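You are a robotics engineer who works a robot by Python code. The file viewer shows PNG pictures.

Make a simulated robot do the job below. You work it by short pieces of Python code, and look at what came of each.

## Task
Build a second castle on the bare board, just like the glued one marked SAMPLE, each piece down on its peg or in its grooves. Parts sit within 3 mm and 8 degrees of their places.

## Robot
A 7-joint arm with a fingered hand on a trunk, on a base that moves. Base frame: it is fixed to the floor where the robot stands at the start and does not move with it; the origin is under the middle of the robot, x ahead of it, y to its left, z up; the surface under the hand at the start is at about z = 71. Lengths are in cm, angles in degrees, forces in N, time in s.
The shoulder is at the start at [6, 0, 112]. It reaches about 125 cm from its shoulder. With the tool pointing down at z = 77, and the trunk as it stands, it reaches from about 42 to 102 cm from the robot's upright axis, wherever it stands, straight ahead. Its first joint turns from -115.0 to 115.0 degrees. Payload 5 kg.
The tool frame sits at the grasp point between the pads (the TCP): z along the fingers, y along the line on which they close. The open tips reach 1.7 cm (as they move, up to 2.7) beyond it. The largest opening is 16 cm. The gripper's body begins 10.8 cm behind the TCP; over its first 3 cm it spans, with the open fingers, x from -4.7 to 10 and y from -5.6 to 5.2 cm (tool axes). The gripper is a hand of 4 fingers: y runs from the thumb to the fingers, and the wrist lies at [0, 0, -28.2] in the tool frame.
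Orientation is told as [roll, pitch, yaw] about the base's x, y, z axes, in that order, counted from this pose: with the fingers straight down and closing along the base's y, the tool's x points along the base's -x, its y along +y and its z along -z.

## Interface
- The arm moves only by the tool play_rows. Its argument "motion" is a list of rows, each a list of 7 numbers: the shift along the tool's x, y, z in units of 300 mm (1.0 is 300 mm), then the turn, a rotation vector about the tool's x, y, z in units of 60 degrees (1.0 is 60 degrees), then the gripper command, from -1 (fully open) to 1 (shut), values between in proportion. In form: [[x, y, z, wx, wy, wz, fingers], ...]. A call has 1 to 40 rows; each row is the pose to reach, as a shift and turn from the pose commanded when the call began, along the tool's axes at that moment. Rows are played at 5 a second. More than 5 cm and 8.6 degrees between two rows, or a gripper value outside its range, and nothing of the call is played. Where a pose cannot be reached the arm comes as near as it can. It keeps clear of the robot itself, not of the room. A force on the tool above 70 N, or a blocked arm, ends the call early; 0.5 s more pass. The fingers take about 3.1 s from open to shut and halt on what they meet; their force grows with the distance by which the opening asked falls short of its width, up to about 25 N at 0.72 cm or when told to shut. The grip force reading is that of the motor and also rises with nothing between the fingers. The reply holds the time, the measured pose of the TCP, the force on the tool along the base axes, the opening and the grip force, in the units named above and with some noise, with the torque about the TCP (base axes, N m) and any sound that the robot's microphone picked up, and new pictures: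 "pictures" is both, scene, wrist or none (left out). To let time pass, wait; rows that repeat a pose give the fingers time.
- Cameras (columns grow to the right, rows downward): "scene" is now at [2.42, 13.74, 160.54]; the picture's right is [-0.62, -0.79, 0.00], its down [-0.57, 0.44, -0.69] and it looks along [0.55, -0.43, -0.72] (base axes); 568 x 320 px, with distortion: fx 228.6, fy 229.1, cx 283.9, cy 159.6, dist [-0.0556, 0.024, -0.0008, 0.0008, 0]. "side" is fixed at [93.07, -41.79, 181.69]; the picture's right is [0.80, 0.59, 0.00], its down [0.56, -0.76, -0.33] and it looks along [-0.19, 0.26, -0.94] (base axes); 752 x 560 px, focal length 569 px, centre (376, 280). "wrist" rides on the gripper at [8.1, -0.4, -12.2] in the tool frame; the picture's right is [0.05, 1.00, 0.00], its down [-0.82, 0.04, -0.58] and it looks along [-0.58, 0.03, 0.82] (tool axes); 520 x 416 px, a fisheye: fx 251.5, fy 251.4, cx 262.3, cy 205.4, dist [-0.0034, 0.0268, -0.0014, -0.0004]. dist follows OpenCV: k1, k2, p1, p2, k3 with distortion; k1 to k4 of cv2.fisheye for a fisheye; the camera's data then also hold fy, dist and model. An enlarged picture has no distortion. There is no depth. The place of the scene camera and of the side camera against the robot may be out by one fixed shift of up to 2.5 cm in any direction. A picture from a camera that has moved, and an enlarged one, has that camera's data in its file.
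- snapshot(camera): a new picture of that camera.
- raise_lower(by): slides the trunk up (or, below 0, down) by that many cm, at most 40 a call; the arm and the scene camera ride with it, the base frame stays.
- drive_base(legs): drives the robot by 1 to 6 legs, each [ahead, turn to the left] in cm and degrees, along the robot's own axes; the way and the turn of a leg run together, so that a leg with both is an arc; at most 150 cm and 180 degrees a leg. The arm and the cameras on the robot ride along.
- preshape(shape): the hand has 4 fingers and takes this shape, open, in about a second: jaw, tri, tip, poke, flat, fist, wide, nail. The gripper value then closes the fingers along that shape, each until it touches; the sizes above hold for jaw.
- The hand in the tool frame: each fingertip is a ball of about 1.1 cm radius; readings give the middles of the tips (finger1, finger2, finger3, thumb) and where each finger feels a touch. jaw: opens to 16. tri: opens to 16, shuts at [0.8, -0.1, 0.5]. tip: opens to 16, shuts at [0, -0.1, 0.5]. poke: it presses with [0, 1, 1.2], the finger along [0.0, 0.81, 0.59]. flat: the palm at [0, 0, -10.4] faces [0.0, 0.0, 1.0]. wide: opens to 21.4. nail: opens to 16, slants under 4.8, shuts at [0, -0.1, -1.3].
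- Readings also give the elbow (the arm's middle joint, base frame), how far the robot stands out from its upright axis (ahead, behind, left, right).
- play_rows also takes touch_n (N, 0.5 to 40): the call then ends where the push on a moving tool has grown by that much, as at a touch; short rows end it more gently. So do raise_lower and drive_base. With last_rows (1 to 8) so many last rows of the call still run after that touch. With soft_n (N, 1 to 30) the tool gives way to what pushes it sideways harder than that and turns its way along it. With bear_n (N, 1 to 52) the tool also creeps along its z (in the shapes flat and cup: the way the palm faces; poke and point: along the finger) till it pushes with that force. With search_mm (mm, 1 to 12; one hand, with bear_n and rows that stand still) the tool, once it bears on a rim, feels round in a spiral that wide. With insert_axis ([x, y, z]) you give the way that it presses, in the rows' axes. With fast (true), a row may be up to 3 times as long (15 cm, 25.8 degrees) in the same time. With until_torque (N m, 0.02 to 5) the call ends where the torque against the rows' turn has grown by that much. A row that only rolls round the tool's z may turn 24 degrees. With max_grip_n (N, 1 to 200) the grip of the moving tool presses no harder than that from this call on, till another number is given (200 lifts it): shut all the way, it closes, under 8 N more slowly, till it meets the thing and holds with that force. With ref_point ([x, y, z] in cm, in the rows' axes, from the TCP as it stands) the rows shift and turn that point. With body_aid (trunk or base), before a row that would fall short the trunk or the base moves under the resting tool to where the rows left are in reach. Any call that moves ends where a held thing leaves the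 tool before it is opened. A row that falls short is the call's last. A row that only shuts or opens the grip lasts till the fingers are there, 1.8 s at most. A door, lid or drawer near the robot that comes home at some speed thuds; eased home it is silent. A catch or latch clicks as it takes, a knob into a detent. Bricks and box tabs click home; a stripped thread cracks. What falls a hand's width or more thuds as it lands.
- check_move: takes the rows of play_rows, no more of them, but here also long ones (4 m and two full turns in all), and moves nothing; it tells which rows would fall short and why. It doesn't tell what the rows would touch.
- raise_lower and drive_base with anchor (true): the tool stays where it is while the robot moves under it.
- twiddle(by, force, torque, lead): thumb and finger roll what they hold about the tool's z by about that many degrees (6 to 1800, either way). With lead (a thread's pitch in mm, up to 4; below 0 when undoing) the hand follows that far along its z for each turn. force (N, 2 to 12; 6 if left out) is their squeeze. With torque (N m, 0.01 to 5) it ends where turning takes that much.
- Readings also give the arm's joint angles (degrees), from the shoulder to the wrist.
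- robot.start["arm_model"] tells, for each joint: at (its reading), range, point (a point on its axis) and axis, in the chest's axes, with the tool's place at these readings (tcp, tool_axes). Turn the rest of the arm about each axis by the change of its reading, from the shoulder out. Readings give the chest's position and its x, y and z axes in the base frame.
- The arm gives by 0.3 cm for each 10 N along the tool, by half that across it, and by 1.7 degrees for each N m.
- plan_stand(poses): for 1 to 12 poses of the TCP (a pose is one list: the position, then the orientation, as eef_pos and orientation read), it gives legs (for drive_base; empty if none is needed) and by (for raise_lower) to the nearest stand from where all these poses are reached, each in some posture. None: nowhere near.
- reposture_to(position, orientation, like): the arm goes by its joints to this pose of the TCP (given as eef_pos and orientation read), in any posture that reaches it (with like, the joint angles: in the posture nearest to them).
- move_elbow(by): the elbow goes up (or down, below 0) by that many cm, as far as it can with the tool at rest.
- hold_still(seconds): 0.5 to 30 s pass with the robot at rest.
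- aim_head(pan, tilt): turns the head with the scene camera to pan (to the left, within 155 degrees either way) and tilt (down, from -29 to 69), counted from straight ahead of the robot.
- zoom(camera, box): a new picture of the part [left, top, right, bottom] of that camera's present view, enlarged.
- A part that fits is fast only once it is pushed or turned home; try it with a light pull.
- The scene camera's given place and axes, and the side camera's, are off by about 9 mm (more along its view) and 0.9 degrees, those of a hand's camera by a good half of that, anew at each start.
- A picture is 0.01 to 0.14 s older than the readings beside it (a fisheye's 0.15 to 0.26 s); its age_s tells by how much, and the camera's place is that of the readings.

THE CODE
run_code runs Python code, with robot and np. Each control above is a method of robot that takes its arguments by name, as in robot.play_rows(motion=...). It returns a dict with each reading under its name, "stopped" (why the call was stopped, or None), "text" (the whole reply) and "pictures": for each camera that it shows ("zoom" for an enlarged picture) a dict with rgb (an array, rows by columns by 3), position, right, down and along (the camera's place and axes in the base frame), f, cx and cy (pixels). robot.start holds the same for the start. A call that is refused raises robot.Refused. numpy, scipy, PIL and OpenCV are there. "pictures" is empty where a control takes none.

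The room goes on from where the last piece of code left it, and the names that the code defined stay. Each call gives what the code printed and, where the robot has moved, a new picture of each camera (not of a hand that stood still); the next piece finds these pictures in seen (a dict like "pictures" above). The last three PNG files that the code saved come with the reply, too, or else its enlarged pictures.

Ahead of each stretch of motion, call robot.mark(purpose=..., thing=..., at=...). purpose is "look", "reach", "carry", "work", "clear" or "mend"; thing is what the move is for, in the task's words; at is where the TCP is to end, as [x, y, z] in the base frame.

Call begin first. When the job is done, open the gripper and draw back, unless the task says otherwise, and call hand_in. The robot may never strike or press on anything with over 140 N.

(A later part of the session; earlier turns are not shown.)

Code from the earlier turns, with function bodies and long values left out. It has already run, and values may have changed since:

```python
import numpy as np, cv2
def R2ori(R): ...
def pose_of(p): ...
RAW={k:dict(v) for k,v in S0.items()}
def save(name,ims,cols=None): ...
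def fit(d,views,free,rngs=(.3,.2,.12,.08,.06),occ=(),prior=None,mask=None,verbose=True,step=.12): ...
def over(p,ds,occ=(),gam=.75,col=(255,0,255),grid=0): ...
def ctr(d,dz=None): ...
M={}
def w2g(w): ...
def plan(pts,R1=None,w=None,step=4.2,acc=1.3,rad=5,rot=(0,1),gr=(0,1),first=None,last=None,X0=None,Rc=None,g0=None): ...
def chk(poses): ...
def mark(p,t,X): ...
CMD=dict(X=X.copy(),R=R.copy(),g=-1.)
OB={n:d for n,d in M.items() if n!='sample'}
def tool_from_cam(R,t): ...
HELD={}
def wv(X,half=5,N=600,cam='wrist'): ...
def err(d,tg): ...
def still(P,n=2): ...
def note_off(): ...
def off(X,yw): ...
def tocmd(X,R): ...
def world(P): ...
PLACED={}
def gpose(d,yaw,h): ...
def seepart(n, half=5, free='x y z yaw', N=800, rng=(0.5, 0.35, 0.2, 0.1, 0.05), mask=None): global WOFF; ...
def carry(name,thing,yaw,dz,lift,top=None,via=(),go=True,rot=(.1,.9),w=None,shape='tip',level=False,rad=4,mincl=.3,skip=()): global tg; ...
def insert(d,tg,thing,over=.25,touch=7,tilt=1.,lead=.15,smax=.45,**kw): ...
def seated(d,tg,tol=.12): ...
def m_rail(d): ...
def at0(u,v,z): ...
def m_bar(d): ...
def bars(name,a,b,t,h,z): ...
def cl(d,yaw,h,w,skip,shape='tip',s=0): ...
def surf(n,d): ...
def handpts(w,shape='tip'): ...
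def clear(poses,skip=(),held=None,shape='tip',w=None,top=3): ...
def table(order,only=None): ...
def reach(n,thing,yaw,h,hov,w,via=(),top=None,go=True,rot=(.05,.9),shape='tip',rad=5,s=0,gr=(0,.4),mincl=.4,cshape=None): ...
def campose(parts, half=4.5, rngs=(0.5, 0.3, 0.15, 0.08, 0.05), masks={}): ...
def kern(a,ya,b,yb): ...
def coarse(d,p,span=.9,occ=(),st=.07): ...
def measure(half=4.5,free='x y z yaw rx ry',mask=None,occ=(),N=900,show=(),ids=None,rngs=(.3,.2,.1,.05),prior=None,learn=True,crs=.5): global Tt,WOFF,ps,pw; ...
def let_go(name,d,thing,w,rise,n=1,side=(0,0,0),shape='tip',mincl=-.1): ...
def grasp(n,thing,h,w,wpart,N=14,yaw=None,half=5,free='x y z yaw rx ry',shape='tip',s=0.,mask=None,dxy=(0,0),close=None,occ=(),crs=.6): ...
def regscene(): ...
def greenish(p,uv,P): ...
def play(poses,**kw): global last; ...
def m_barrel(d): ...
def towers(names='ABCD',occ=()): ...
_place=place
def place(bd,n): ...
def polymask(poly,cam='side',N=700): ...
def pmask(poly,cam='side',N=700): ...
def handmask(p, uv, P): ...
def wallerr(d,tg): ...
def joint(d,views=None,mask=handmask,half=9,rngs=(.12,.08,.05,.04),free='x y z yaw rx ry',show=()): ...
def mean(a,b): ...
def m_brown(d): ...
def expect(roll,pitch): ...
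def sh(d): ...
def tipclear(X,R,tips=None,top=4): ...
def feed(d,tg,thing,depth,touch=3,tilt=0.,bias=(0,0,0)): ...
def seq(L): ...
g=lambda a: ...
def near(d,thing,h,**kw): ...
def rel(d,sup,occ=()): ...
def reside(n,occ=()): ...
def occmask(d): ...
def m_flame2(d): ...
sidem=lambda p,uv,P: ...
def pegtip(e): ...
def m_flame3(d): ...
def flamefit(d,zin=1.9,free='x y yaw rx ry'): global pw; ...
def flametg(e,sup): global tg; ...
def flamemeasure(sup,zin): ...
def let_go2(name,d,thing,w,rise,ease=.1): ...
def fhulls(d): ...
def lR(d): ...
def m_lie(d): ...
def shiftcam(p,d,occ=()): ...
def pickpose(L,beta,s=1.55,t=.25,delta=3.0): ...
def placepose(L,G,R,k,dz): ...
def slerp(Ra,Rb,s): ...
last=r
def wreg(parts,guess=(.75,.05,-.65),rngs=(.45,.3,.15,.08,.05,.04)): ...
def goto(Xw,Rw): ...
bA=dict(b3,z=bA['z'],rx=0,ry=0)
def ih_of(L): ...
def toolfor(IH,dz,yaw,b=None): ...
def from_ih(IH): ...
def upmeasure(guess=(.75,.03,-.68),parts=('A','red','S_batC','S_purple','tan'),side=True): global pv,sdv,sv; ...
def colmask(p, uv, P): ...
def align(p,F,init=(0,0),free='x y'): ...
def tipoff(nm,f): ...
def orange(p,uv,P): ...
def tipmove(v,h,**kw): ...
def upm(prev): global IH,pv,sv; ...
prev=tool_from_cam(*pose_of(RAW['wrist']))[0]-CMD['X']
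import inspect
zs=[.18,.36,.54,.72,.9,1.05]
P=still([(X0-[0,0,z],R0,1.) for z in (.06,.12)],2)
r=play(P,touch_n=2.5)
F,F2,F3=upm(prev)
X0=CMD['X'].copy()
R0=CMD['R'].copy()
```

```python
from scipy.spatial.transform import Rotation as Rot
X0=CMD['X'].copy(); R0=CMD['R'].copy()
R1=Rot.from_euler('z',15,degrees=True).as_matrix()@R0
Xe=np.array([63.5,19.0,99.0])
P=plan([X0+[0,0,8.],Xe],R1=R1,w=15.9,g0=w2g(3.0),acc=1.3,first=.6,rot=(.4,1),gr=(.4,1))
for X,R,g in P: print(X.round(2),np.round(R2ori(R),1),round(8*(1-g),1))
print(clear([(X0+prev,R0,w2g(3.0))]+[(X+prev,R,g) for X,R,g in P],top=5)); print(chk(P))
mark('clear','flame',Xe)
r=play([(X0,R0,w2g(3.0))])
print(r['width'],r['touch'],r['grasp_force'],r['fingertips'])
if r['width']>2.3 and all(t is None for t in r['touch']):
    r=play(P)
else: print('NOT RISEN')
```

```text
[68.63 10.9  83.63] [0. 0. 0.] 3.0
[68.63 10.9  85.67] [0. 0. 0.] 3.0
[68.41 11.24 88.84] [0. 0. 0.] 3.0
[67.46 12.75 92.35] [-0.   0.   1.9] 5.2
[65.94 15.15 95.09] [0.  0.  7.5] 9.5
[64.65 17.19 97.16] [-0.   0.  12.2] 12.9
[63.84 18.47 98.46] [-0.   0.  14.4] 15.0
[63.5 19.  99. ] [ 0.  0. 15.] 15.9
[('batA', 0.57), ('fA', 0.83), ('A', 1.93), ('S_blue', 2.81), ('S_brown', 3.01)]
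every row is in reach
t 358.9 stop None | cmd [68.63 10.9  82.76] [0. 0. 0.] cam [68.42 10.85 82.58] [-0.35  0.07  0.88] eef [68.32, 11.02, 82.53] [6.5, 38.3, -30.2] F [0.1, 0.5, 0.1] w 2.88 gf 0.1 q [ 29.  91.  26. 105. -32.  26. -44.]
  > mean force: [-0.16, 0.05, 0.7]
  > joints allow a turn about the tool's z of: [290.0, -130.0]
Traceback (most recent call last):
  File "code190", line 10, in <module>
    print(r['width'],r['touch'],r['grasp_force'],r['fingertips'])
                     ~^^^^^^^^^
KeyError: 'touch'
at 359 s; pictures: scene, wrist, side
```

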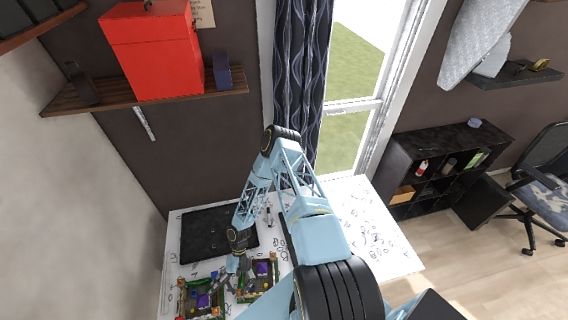

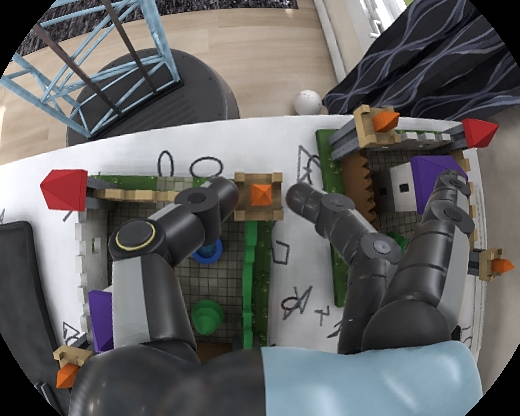

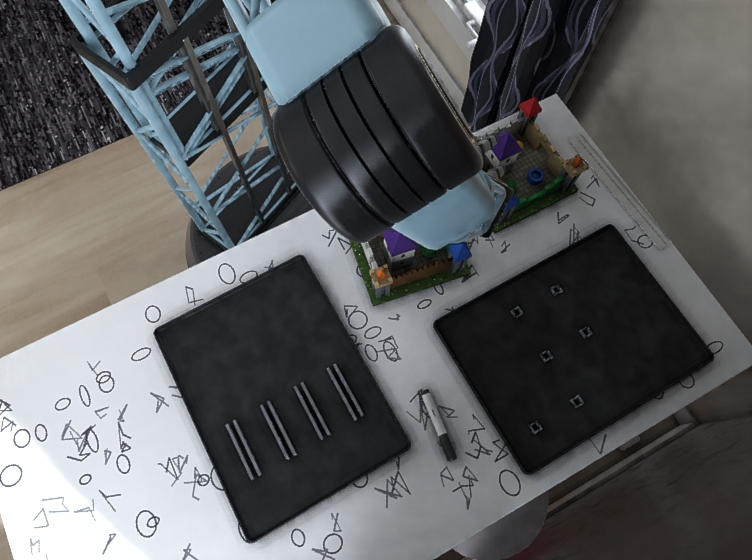

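```python
R0=np.diag([-1.,1.,-1.])
print(np.round(R2ori(CMD['R']),1))
X0=CMD['X'].copy(); Rn=CMD['R'].copy()
raw=RAW['wrist']; raw.pop('R',None); raw.pop('t',None); R_,t_=pose_of(raw); Xr,_=tool_from_cam(R_,t_)
raw['R'],raw['t']=R_,t_+CMD['X']+prev-Xr
pv=wv(ctr(bA),3.2,1000); sv=wv(ctr(bA)+[0,0,1.5],3.5,1000,'scene')
F=dict(F3)
c=coarse(bA,pv,.25,[F],.035); s_=align(pv,F,(c['x']-bA['x'],c['y']-bA['y']),'x y z')
c=coarse(bA,sv,.35,[F],.05); align(sv,F,(c['x']-bA['x'],c['y']-bA['y']))
F4=fit(F,[pv,sv],'x y z a b c',rngs=(.1,.06,.04),step=.03,mask=orange); tipoff('both',F4)
save('e',[over(p,[F4,bA],occ=[F4],gam=.7) for p in (pv,sv)])
R1=Rot.from_euler('z',15,degrees=True).as_matrix()@Rn
P=plan([X0+[0,0,8.],Xe],R1=R1,w=15.9,g0=w2g(3.0),acc=1.3,first=.6,rot=(.4,1),gr=(.4,1))
for X,R,g in P: print(X.round(2),np.round(R2ori(R),1),round(8*(1-g),1))
print(clear([(X0+prev,Rn,w2g(3.0))]+[(X+prev,R,g) for X,R,g in P],top=5)); print(chk(P))
```

```text
[  6.9  38.5 -30.8]
x=68.60 y=11.23 z=78.52 | wrist n951 med0.007
wrist shift [ 0.   -0.03  0.06]
x=68.55 y=11.19 | scene n1006 med0.008
scene shift [0.05 0.02 0.  ]
x=68.62 y=11.25 z=79.80 a=0.15 b=-0.27 c=-31.16 | wrist n697 med0.007 scene n666 med0.007
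both peg tip - hole [ 0.02  0.04 -0.77] axis [-0.3 -0.1] yaw -31.2
[68.63 10.9  83.63] [  6.9  38.5 -30.8] 3.0
[68.63 10.9  85.67] [  6.9  38.5 -30.8] 3.0
[68.41 11.24 88.84] [  6.9  38.5 -30.8] 3.0
[67.46 12.75 92.35] [  6.9  38.5 -29. ] 5.2
[65.94 15.15 95.09] [  6.9  38.5 -23.3] 9.5
[64.65 17.19 97.16] [  6.9  38.5 -18.7] 12.9
[63.84 18.47 98.46] [  6.9  38.5 -16.5] 15.0
[63.5 19.  99. ] [  6.9  38.5 -15.8] 15.9
[('batA', 0.57), ('fA', 0.83), ('A', 1.93), ('S_blue', 2.81), ('S_brown', 3.01)]
every row is in reach
at 359 s; pictures: scene, wrist, side, e.png
```

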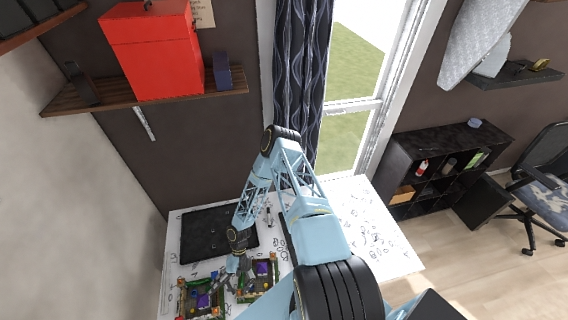

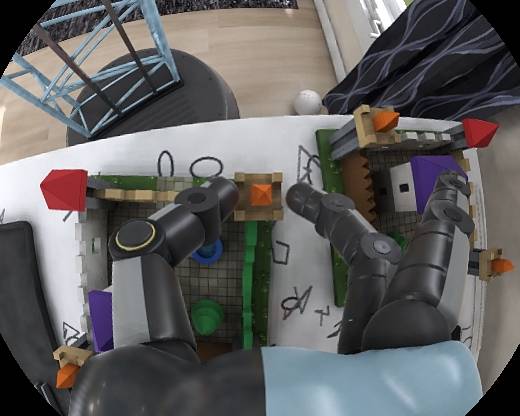

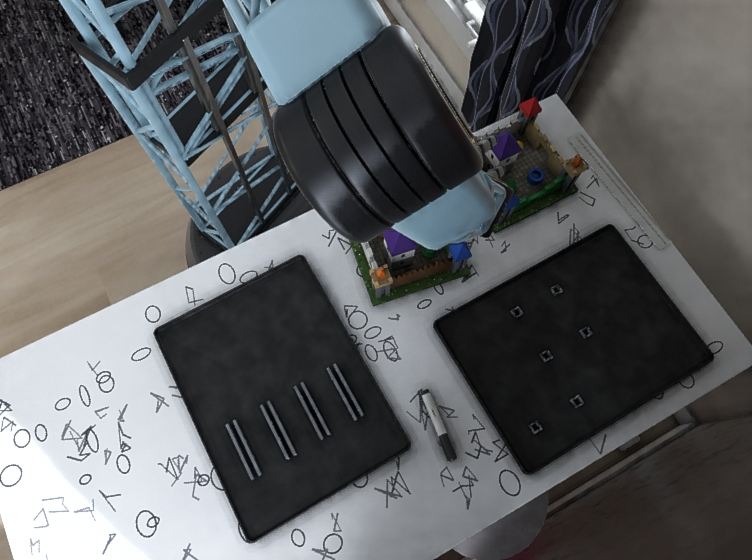

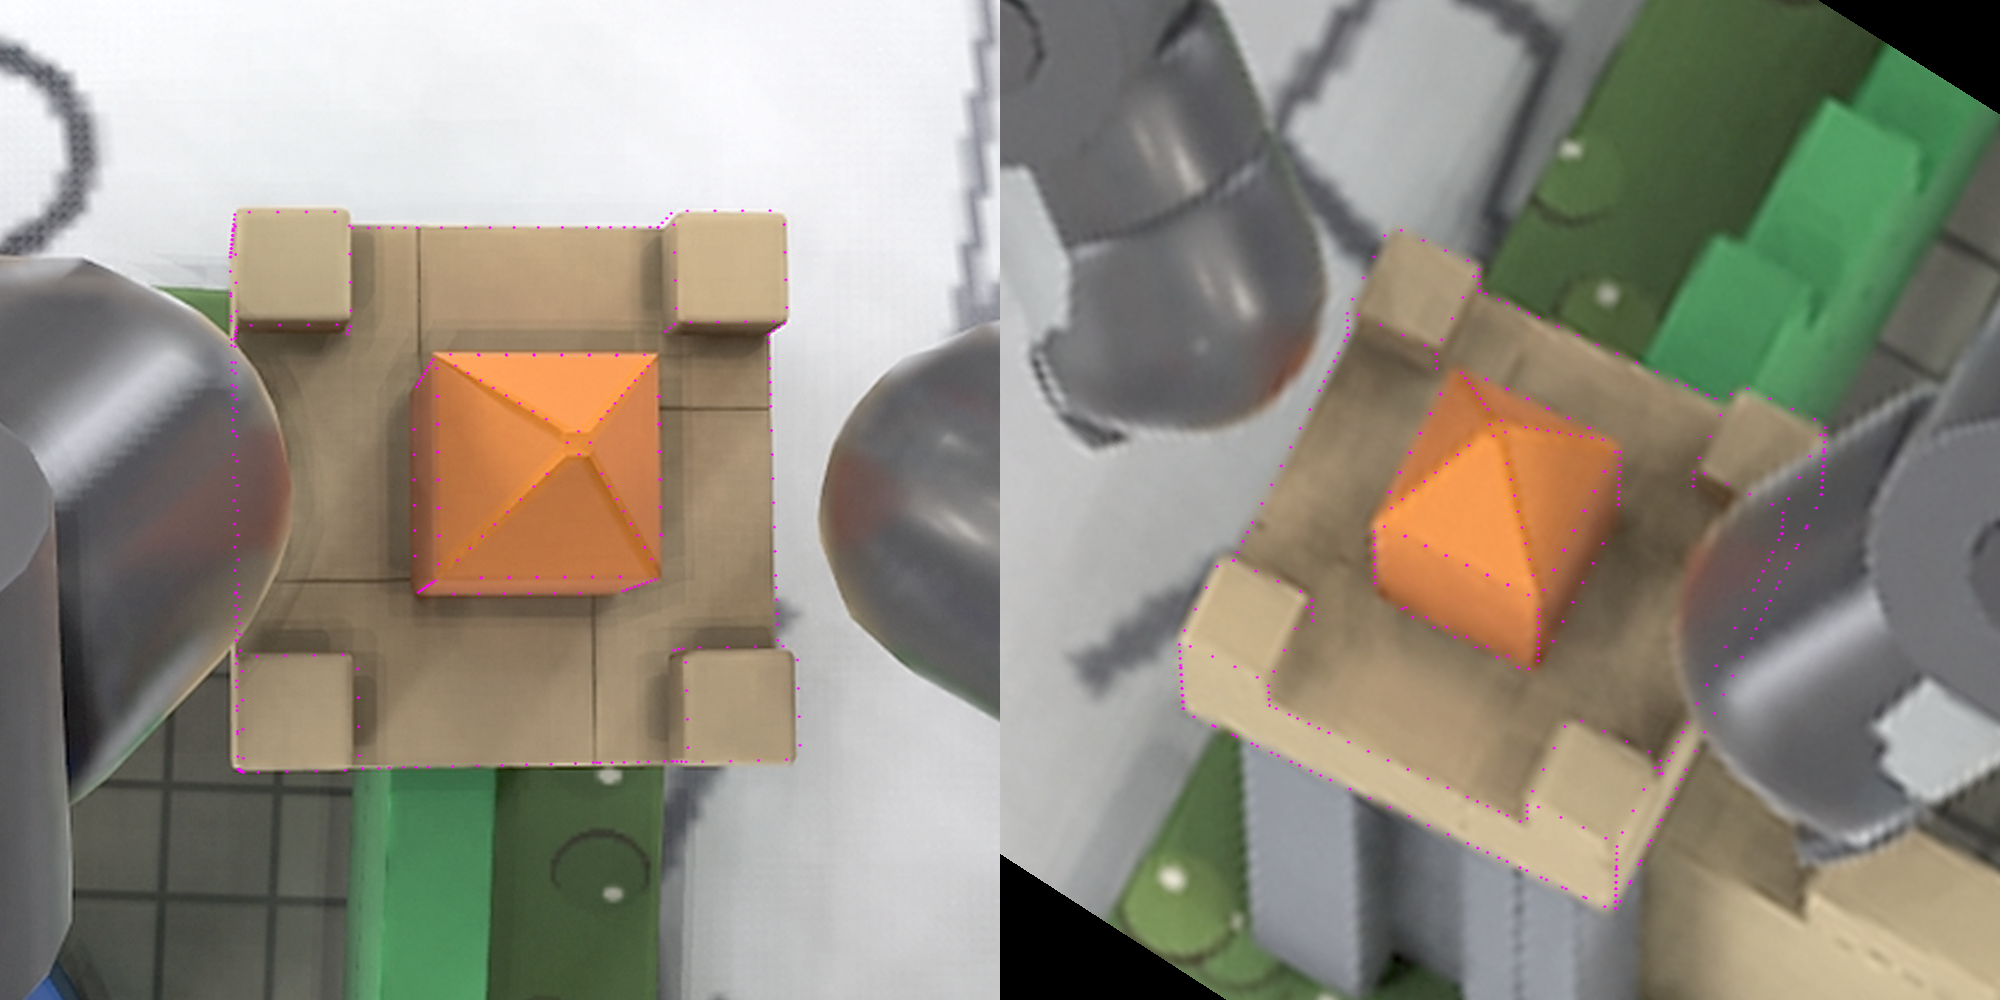

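```python
OB['fA']=dict(F4); PLACED['fA']=dict(F4)
mark('clear','flame',Xe)
r=play(P)
print(r['elbow'])
```

```text
t 361.0 stop None | cmd [63.5 19.  99. ] [  6.9  38.5 -15.8] cam [63.06 19.2  98.79] [  6.66  38.46 -15.02] eef [62.99, 19.07, 98.73] [6.6, 38.5, -15.1] F [0.4, -0.7, -0.3] w 6.42 gf 0.0 q [ 18.  75.  32. 122. -31.  28. -38.]
  > joints allow a turn about the tool's z of: [300.0, -160.0]
[82.42, -12.43, 159.67]
at 362 s; pictures: scene, wrist, side
```

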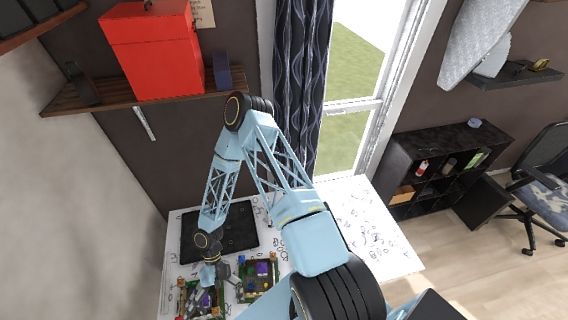

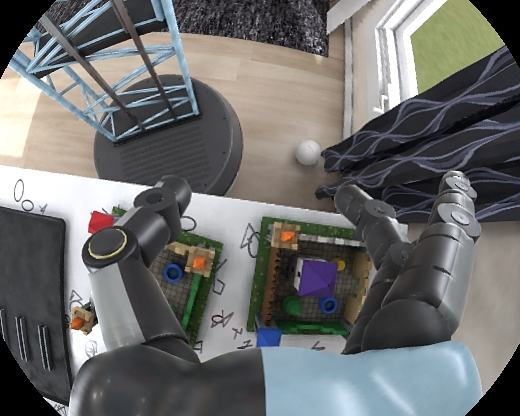

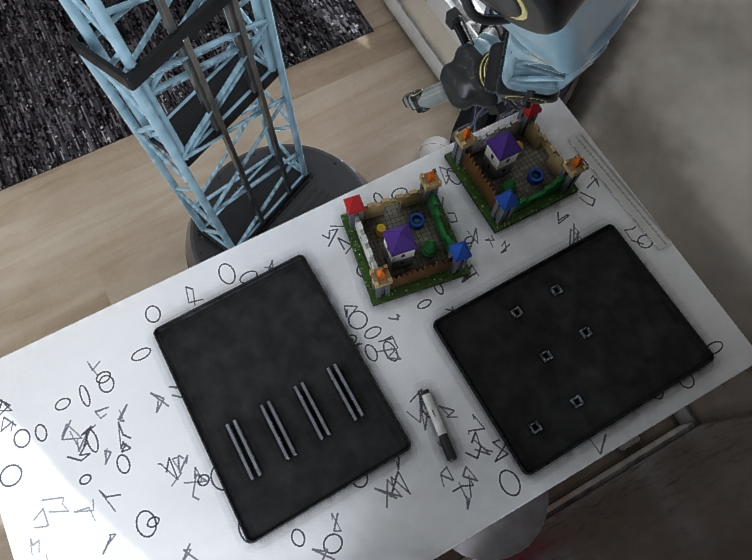

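```python
from PIL import Image
import cv2
def zz(cam,box):
    return robot.zoom(camera=cam,box=box)['pictures']['zoom']['rgb']
a=zz('side',[330,160,490,315]); b=zz('side',[435,90,600,245])
def gm(x,g=.7): return (255*(x/255.)**g).astype(np.uint8)
def rs(x,h): return cv2.resize(x,(int(x.shape[1]*h/x.shape[0]),h),interpolation=cv2.INTER_CUBIC)
m=np.hstack([rs(gm(a),930),rs(gm(b),930)]); print(m.shape); Image.fromarray(m).save('final_side.png')
a=zz('scene',[228,245,290,307]); b=zz('scene',[168,262,230,320])
m=np.hstack([rs(gm(a,.8),930),rs(gm(b,.8),930)]); print(m.shape); Image.fromarray(m).save('final_scene.png')
```

```text
(930, 2496, 3)
(930, 3310, 3)
at 362 s; pictures: none, as the robot has not moved
```

```python
cb=np.array([M['board']['x'],M['board']['y'],M['board']['z']+3]); cs=np.array([M['sample']['x'],M['sample']['y'],M['sample']['z']+3])
print(cb,cs,M['board']['yaw'],M['sample']['yaw'])
pa=wv(cb,12,1000,'side'); pb=wv(cs,12,1000,'side')
print(pa.keys())
Image.fromarray(np.hstack([gm(pa['rgb']),gm(pb['rgb'])])).save('final_side.png')
qa=wv(cb,12,1000,'scene'); qb=wv(cs,12,1000,'scene')
Image.fromarray(np.hstack([gm(qa['rgb'],.85),gm(qb['rgb'],.85)])).save('final_scene.png')
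```

```text
[70.79  0.01 74.58] [79.22 27.46 74.58] -34.02877437578754 -115.78776176321989
dict_keys(['rgb', 'R', 't', 'f', 'cx', 'cy', 'cam'])
at 362 s; pictures: final_side.png, final_scene.png
```

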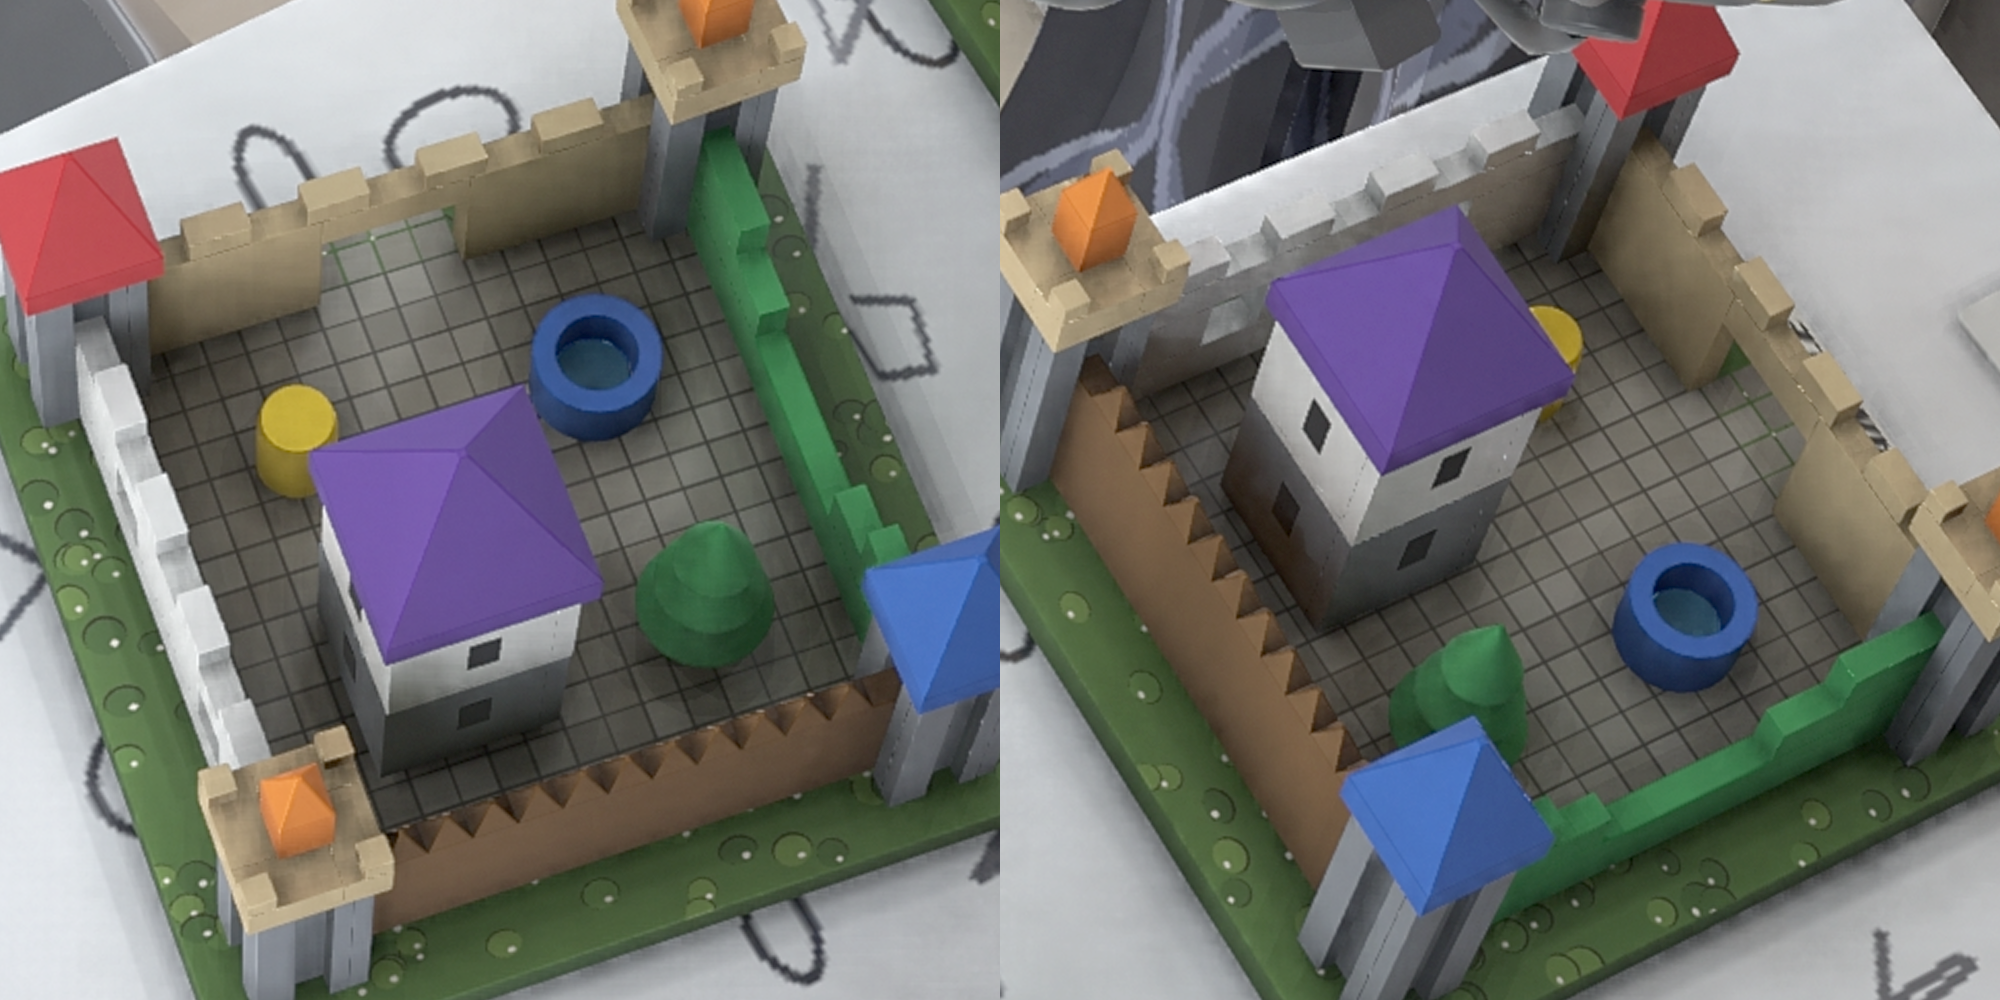

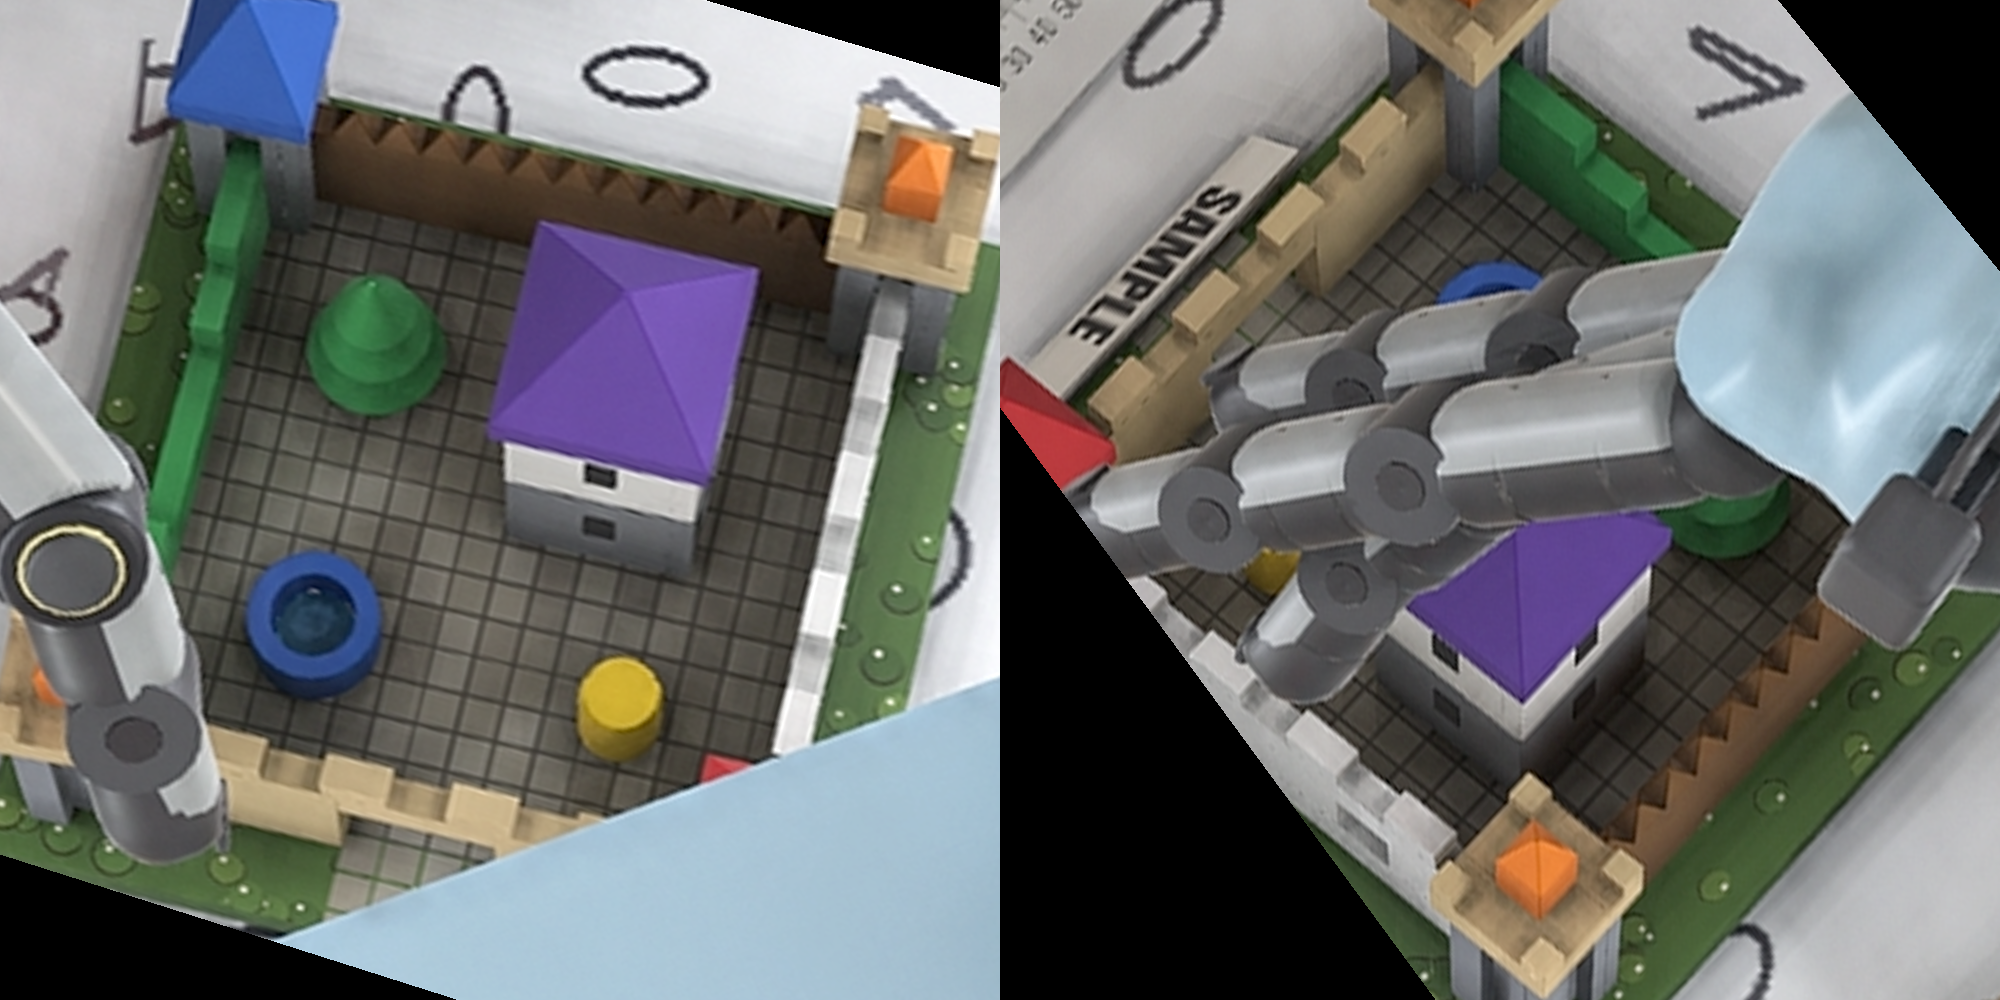

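```python
parts=['A','B','C','D','tan','green','brown','white','well','tree','barrel','kg','kw','purple','red','blue','batA','batC','fA','fC']
OB['batA']=dict(bA)
FIN={}; ims=[]
import io,contextlib
pbd=wv(ctr(OB['board']),15,1400,'side')
eb=fit(OB['board'],[pbd],'x y yaw',rngs=(.12,.06,.04),step=.12,occ=[OB[k] for k in parts]); print('board moved',round(eb['x']-M['board']['x'],3),round(eb['y']-M['board']['y'],3),round(eb['yaw']-M['board']['yaw'],2))
for n in parts:
    d=OB[n]; half=9 if 'L' in d else 4.5
    p=wv(ctr(d),half,900 if 'L' in d else 700,'side'); occ=[OB[k] for k in parts if k!=n]
    keys='x y' if n in('well','tree','barrel') else ('x y c' if 'c' in d else 'x y yaw')
    buf=io.StringIO()
    try:
        with contextlib.redirect_stdout(buf): e=fit(d,[p],keys,rngs=(.12,.06,.04),step=.06,occ=occ)
    except Exception as ex:
        print(n,'fail',ex); continue
    t=_place(M['board'],n); FIN[n]=e
    print('%-7s'%n,buf.getvalue().strip().split('|')[-1],end='  ')
    try: err(e,t)
    except Exception as ex: print({k:round(v,2) for k,v in e.items() if isinstance(v,float)},{k:round(v,2) for k,v in t.items() if isinstance(v,float)})
    ims.append(cv2.resize(over(p,e,occ=occ),(400,400),interpolation=cv2.INTER_AREA))
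while len(ims)%5: ims.append(np.zeros_like(ims[0]))
Image.fromarray(np.vstack([np.hstack(ims[i:i+5]) for i in range(0,len(ims),5)])).save('all.png')
```

```text
x=70.80 y=0.00 yaw=-34.03 | side n783 med0.007
board moved 0.005 -0.003 0.0
A        side n399 med0.008  base off by [-0.06  0.17  0.  ] yaw -1.36 tilt 0.00 0.00
B        side n643 med0.011  base off by [0.04 0.02 0.  ] yaw 0.08 tilt 0.00 0.00
C        side n668 med0.009  base off by [ 0.02 -0.03  0.  ] yaw -0.70 tilt 0.00 0.00
D        side n587 med0.009  base off by [-0.05  0.03  0.  ] yaw 0.16 tilt 0.00 0.00
tan      side n855 med0.011  base off by [0.02 0.07 0.  ] yaw -0.12 tilt 0.00 0.00
green    side n815 med0.009  base off by [ 0.06 -0.    0.  ] yaw -0.48 tilt 0.00 0.00
brown    side n1428 med0.006  base off by [0.04 0.07 0.  ] yaw -0.19 tilt 0.53 0.00
white    side n721 med0.007  base off by [ 0.04 -0.06  0.  ] yaw 0.14 tilt -0.32 -0.14
well     side n386 med0.004  base off by [0.02 0.04 0.  ] yaw 0.00 tilt 0.00 0.00
tree     side n234 med0.011  base off by [ 0.01 -0.01  0.  ] yaw 0.00 tilt 0.00 0.00
barrel   side n165 med0.005  base off by [ 0.01 -0.01  0.  ] yaw 0.00 tilt 0.00 0.00
kg       side n537 med0.006  base off by [0.02 0.09 0.  ] yaw 0.02 tilt 0.00 0.00
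kw       side n365 med0.009  base off by [0.1  0.05 0.  ] yaw 0.08 tilt 0.00 0.00
purple   side n865 med0.007  base off by [0.08 0.1  0.  ] yaw 0.07 tilt 0.00 0.00
red      side n569 med0.008  base off by [-0.01  0.05  0.  ] yaw 0.52 tilt 0.00 0.00
blue     side n612 med0.006  base off by [0.01 0.02 0.  ] yaw 0.68 tilt 0.00 0.00
batA     side n680 med0.008  base off by [-0.   0.1  0. ] yaw 2.78 tilt 0.00 0.00
batC     side n693 med0.005  base off by [-0.02  0.    0.  ] yaw -0.32 tilt 0.00 0.00
fA       side n333 med0.006  base off by [0.01 0.12 0.03] yaw 34.03 tilt 0.00 0.00
fC       side n288 med0.005  base off by [0.   0.02 0.  ] yaw 0.03 tilt 0.00 0.00
at 362 s; pictures: all.png
```

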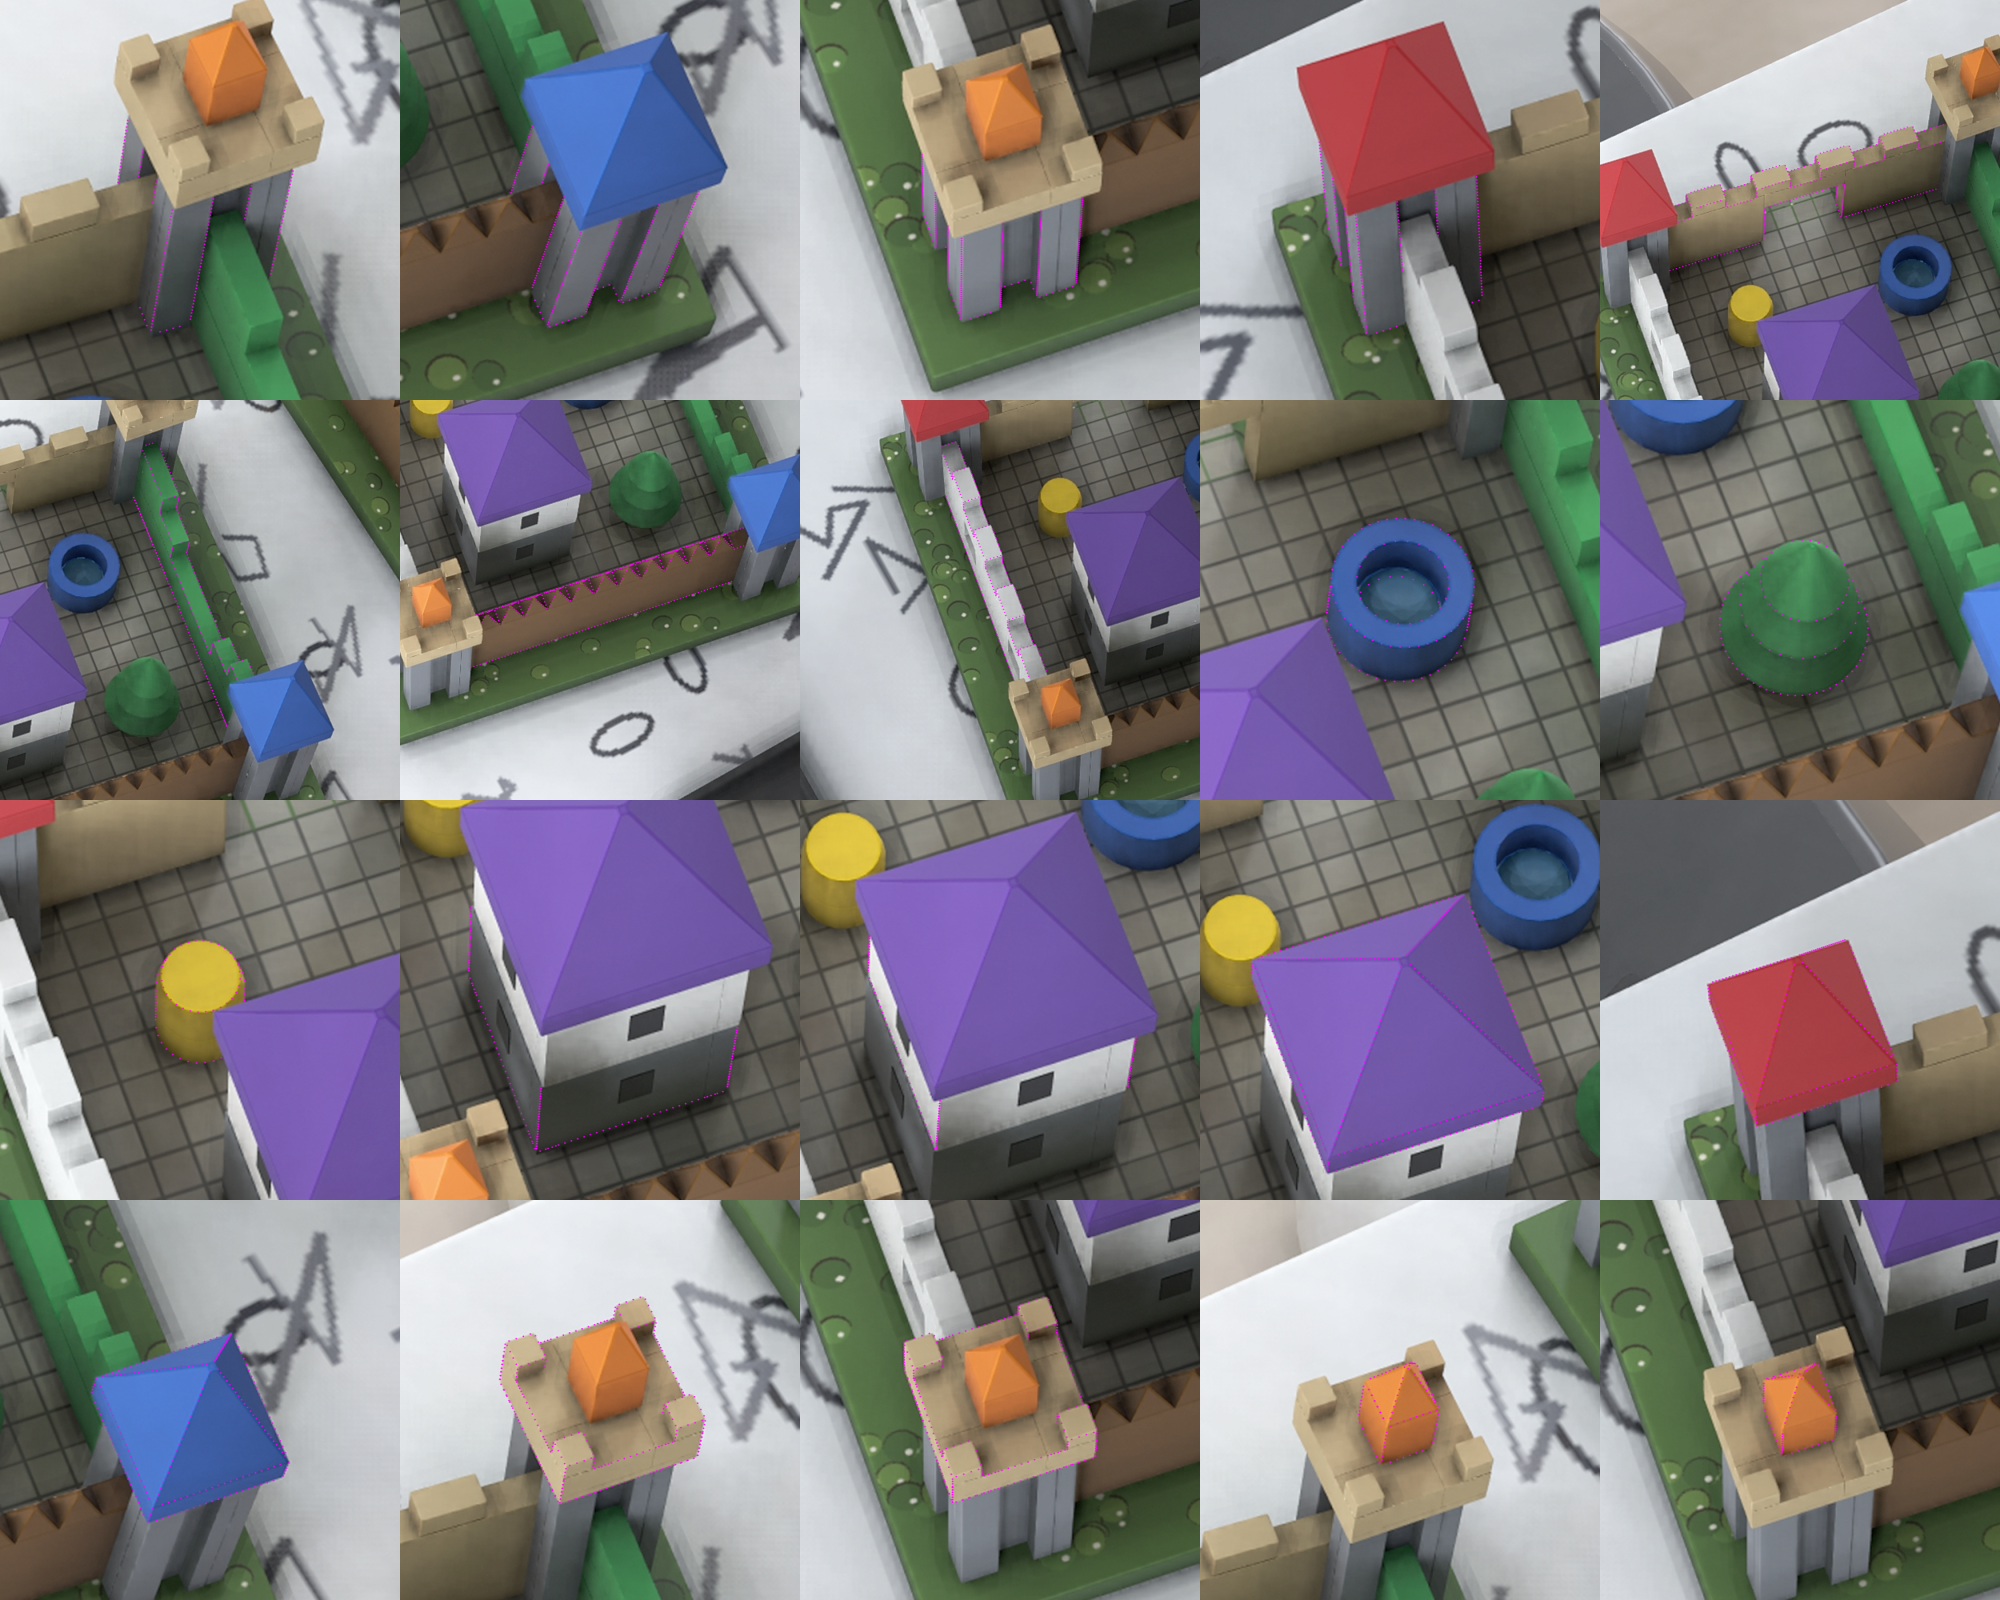

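```python
print('flame A turn vs board', round(FIN['fA']['c']-M['board']['yaw'],2))
s=robot.snapshot(camera='side'); print(s['text'][:600])
a=robot.start['pictures']['side']['rgb']; b=s['pictures']['side']['rgb']
d=np.clip(np.abs(a.astype(int)-b.astype(int)).max(2)*3,0,255).astype(np.uint8)
Image.fromarray(np.vstack([np.hstack([a,b]),np.hstack([np.dstack([d]*3),((a.astype(int)+b)//2).astype(np.uint8)])])).save('cmp.png')
```

```text
flame A turn vs board 3.1
taken
at 362 s; pictures: cmp.png
```

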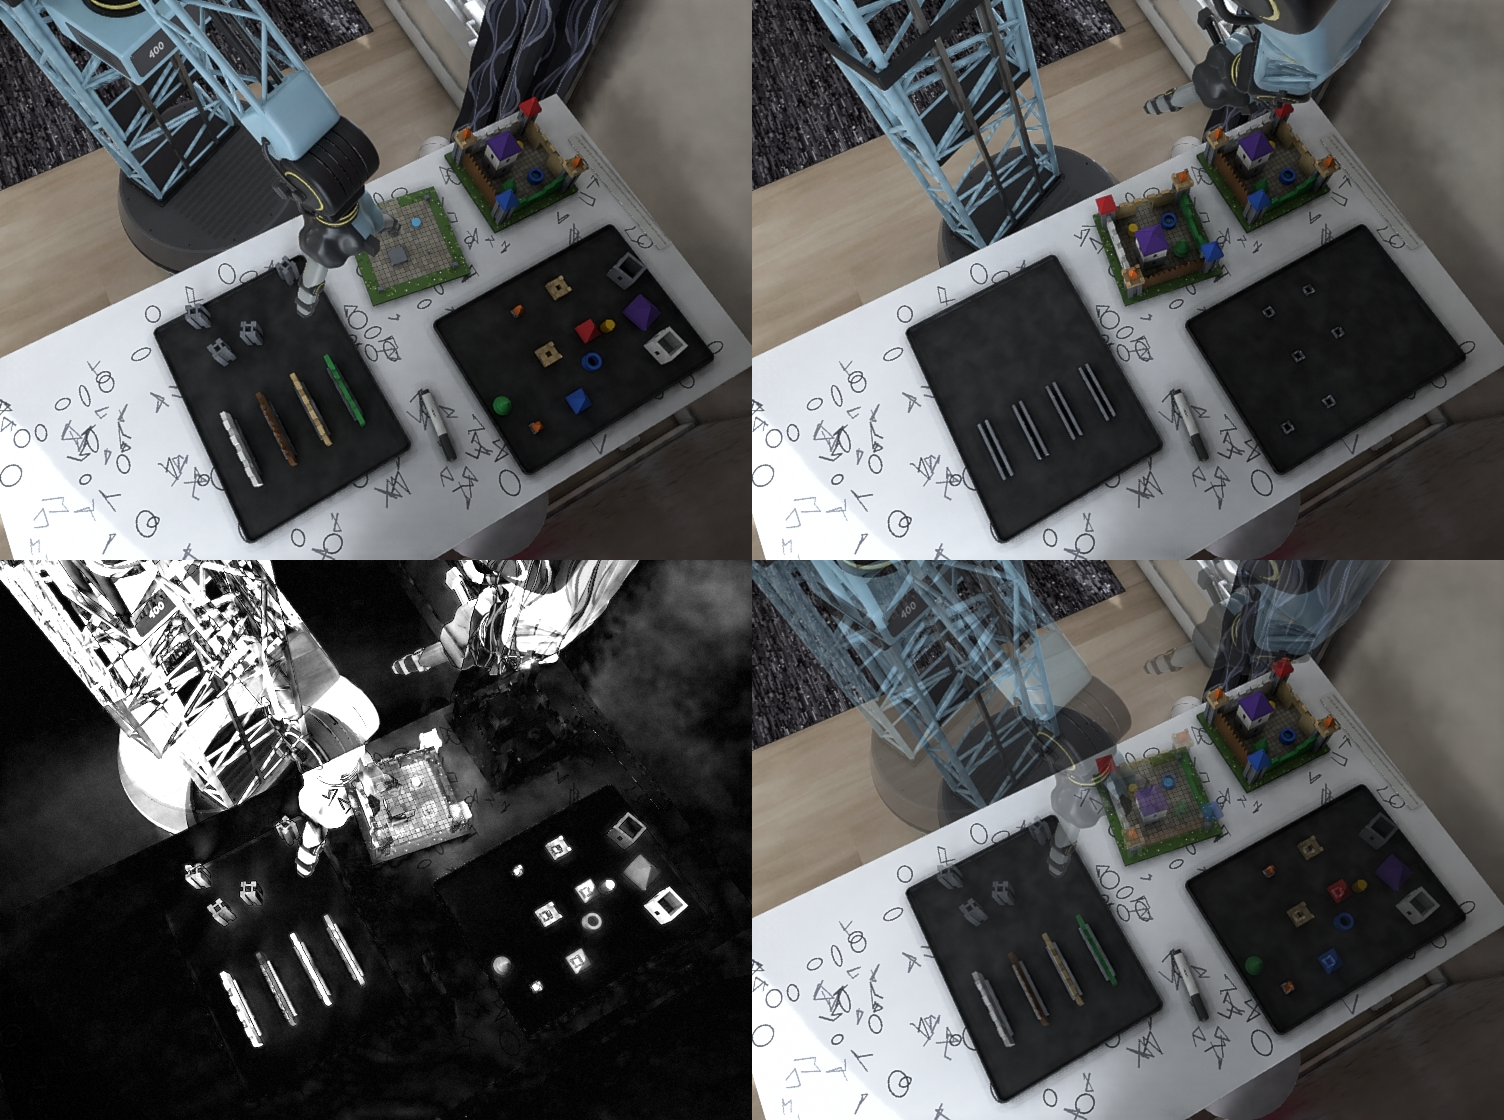

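Request:
hand_in()

```text
Handed in.
```

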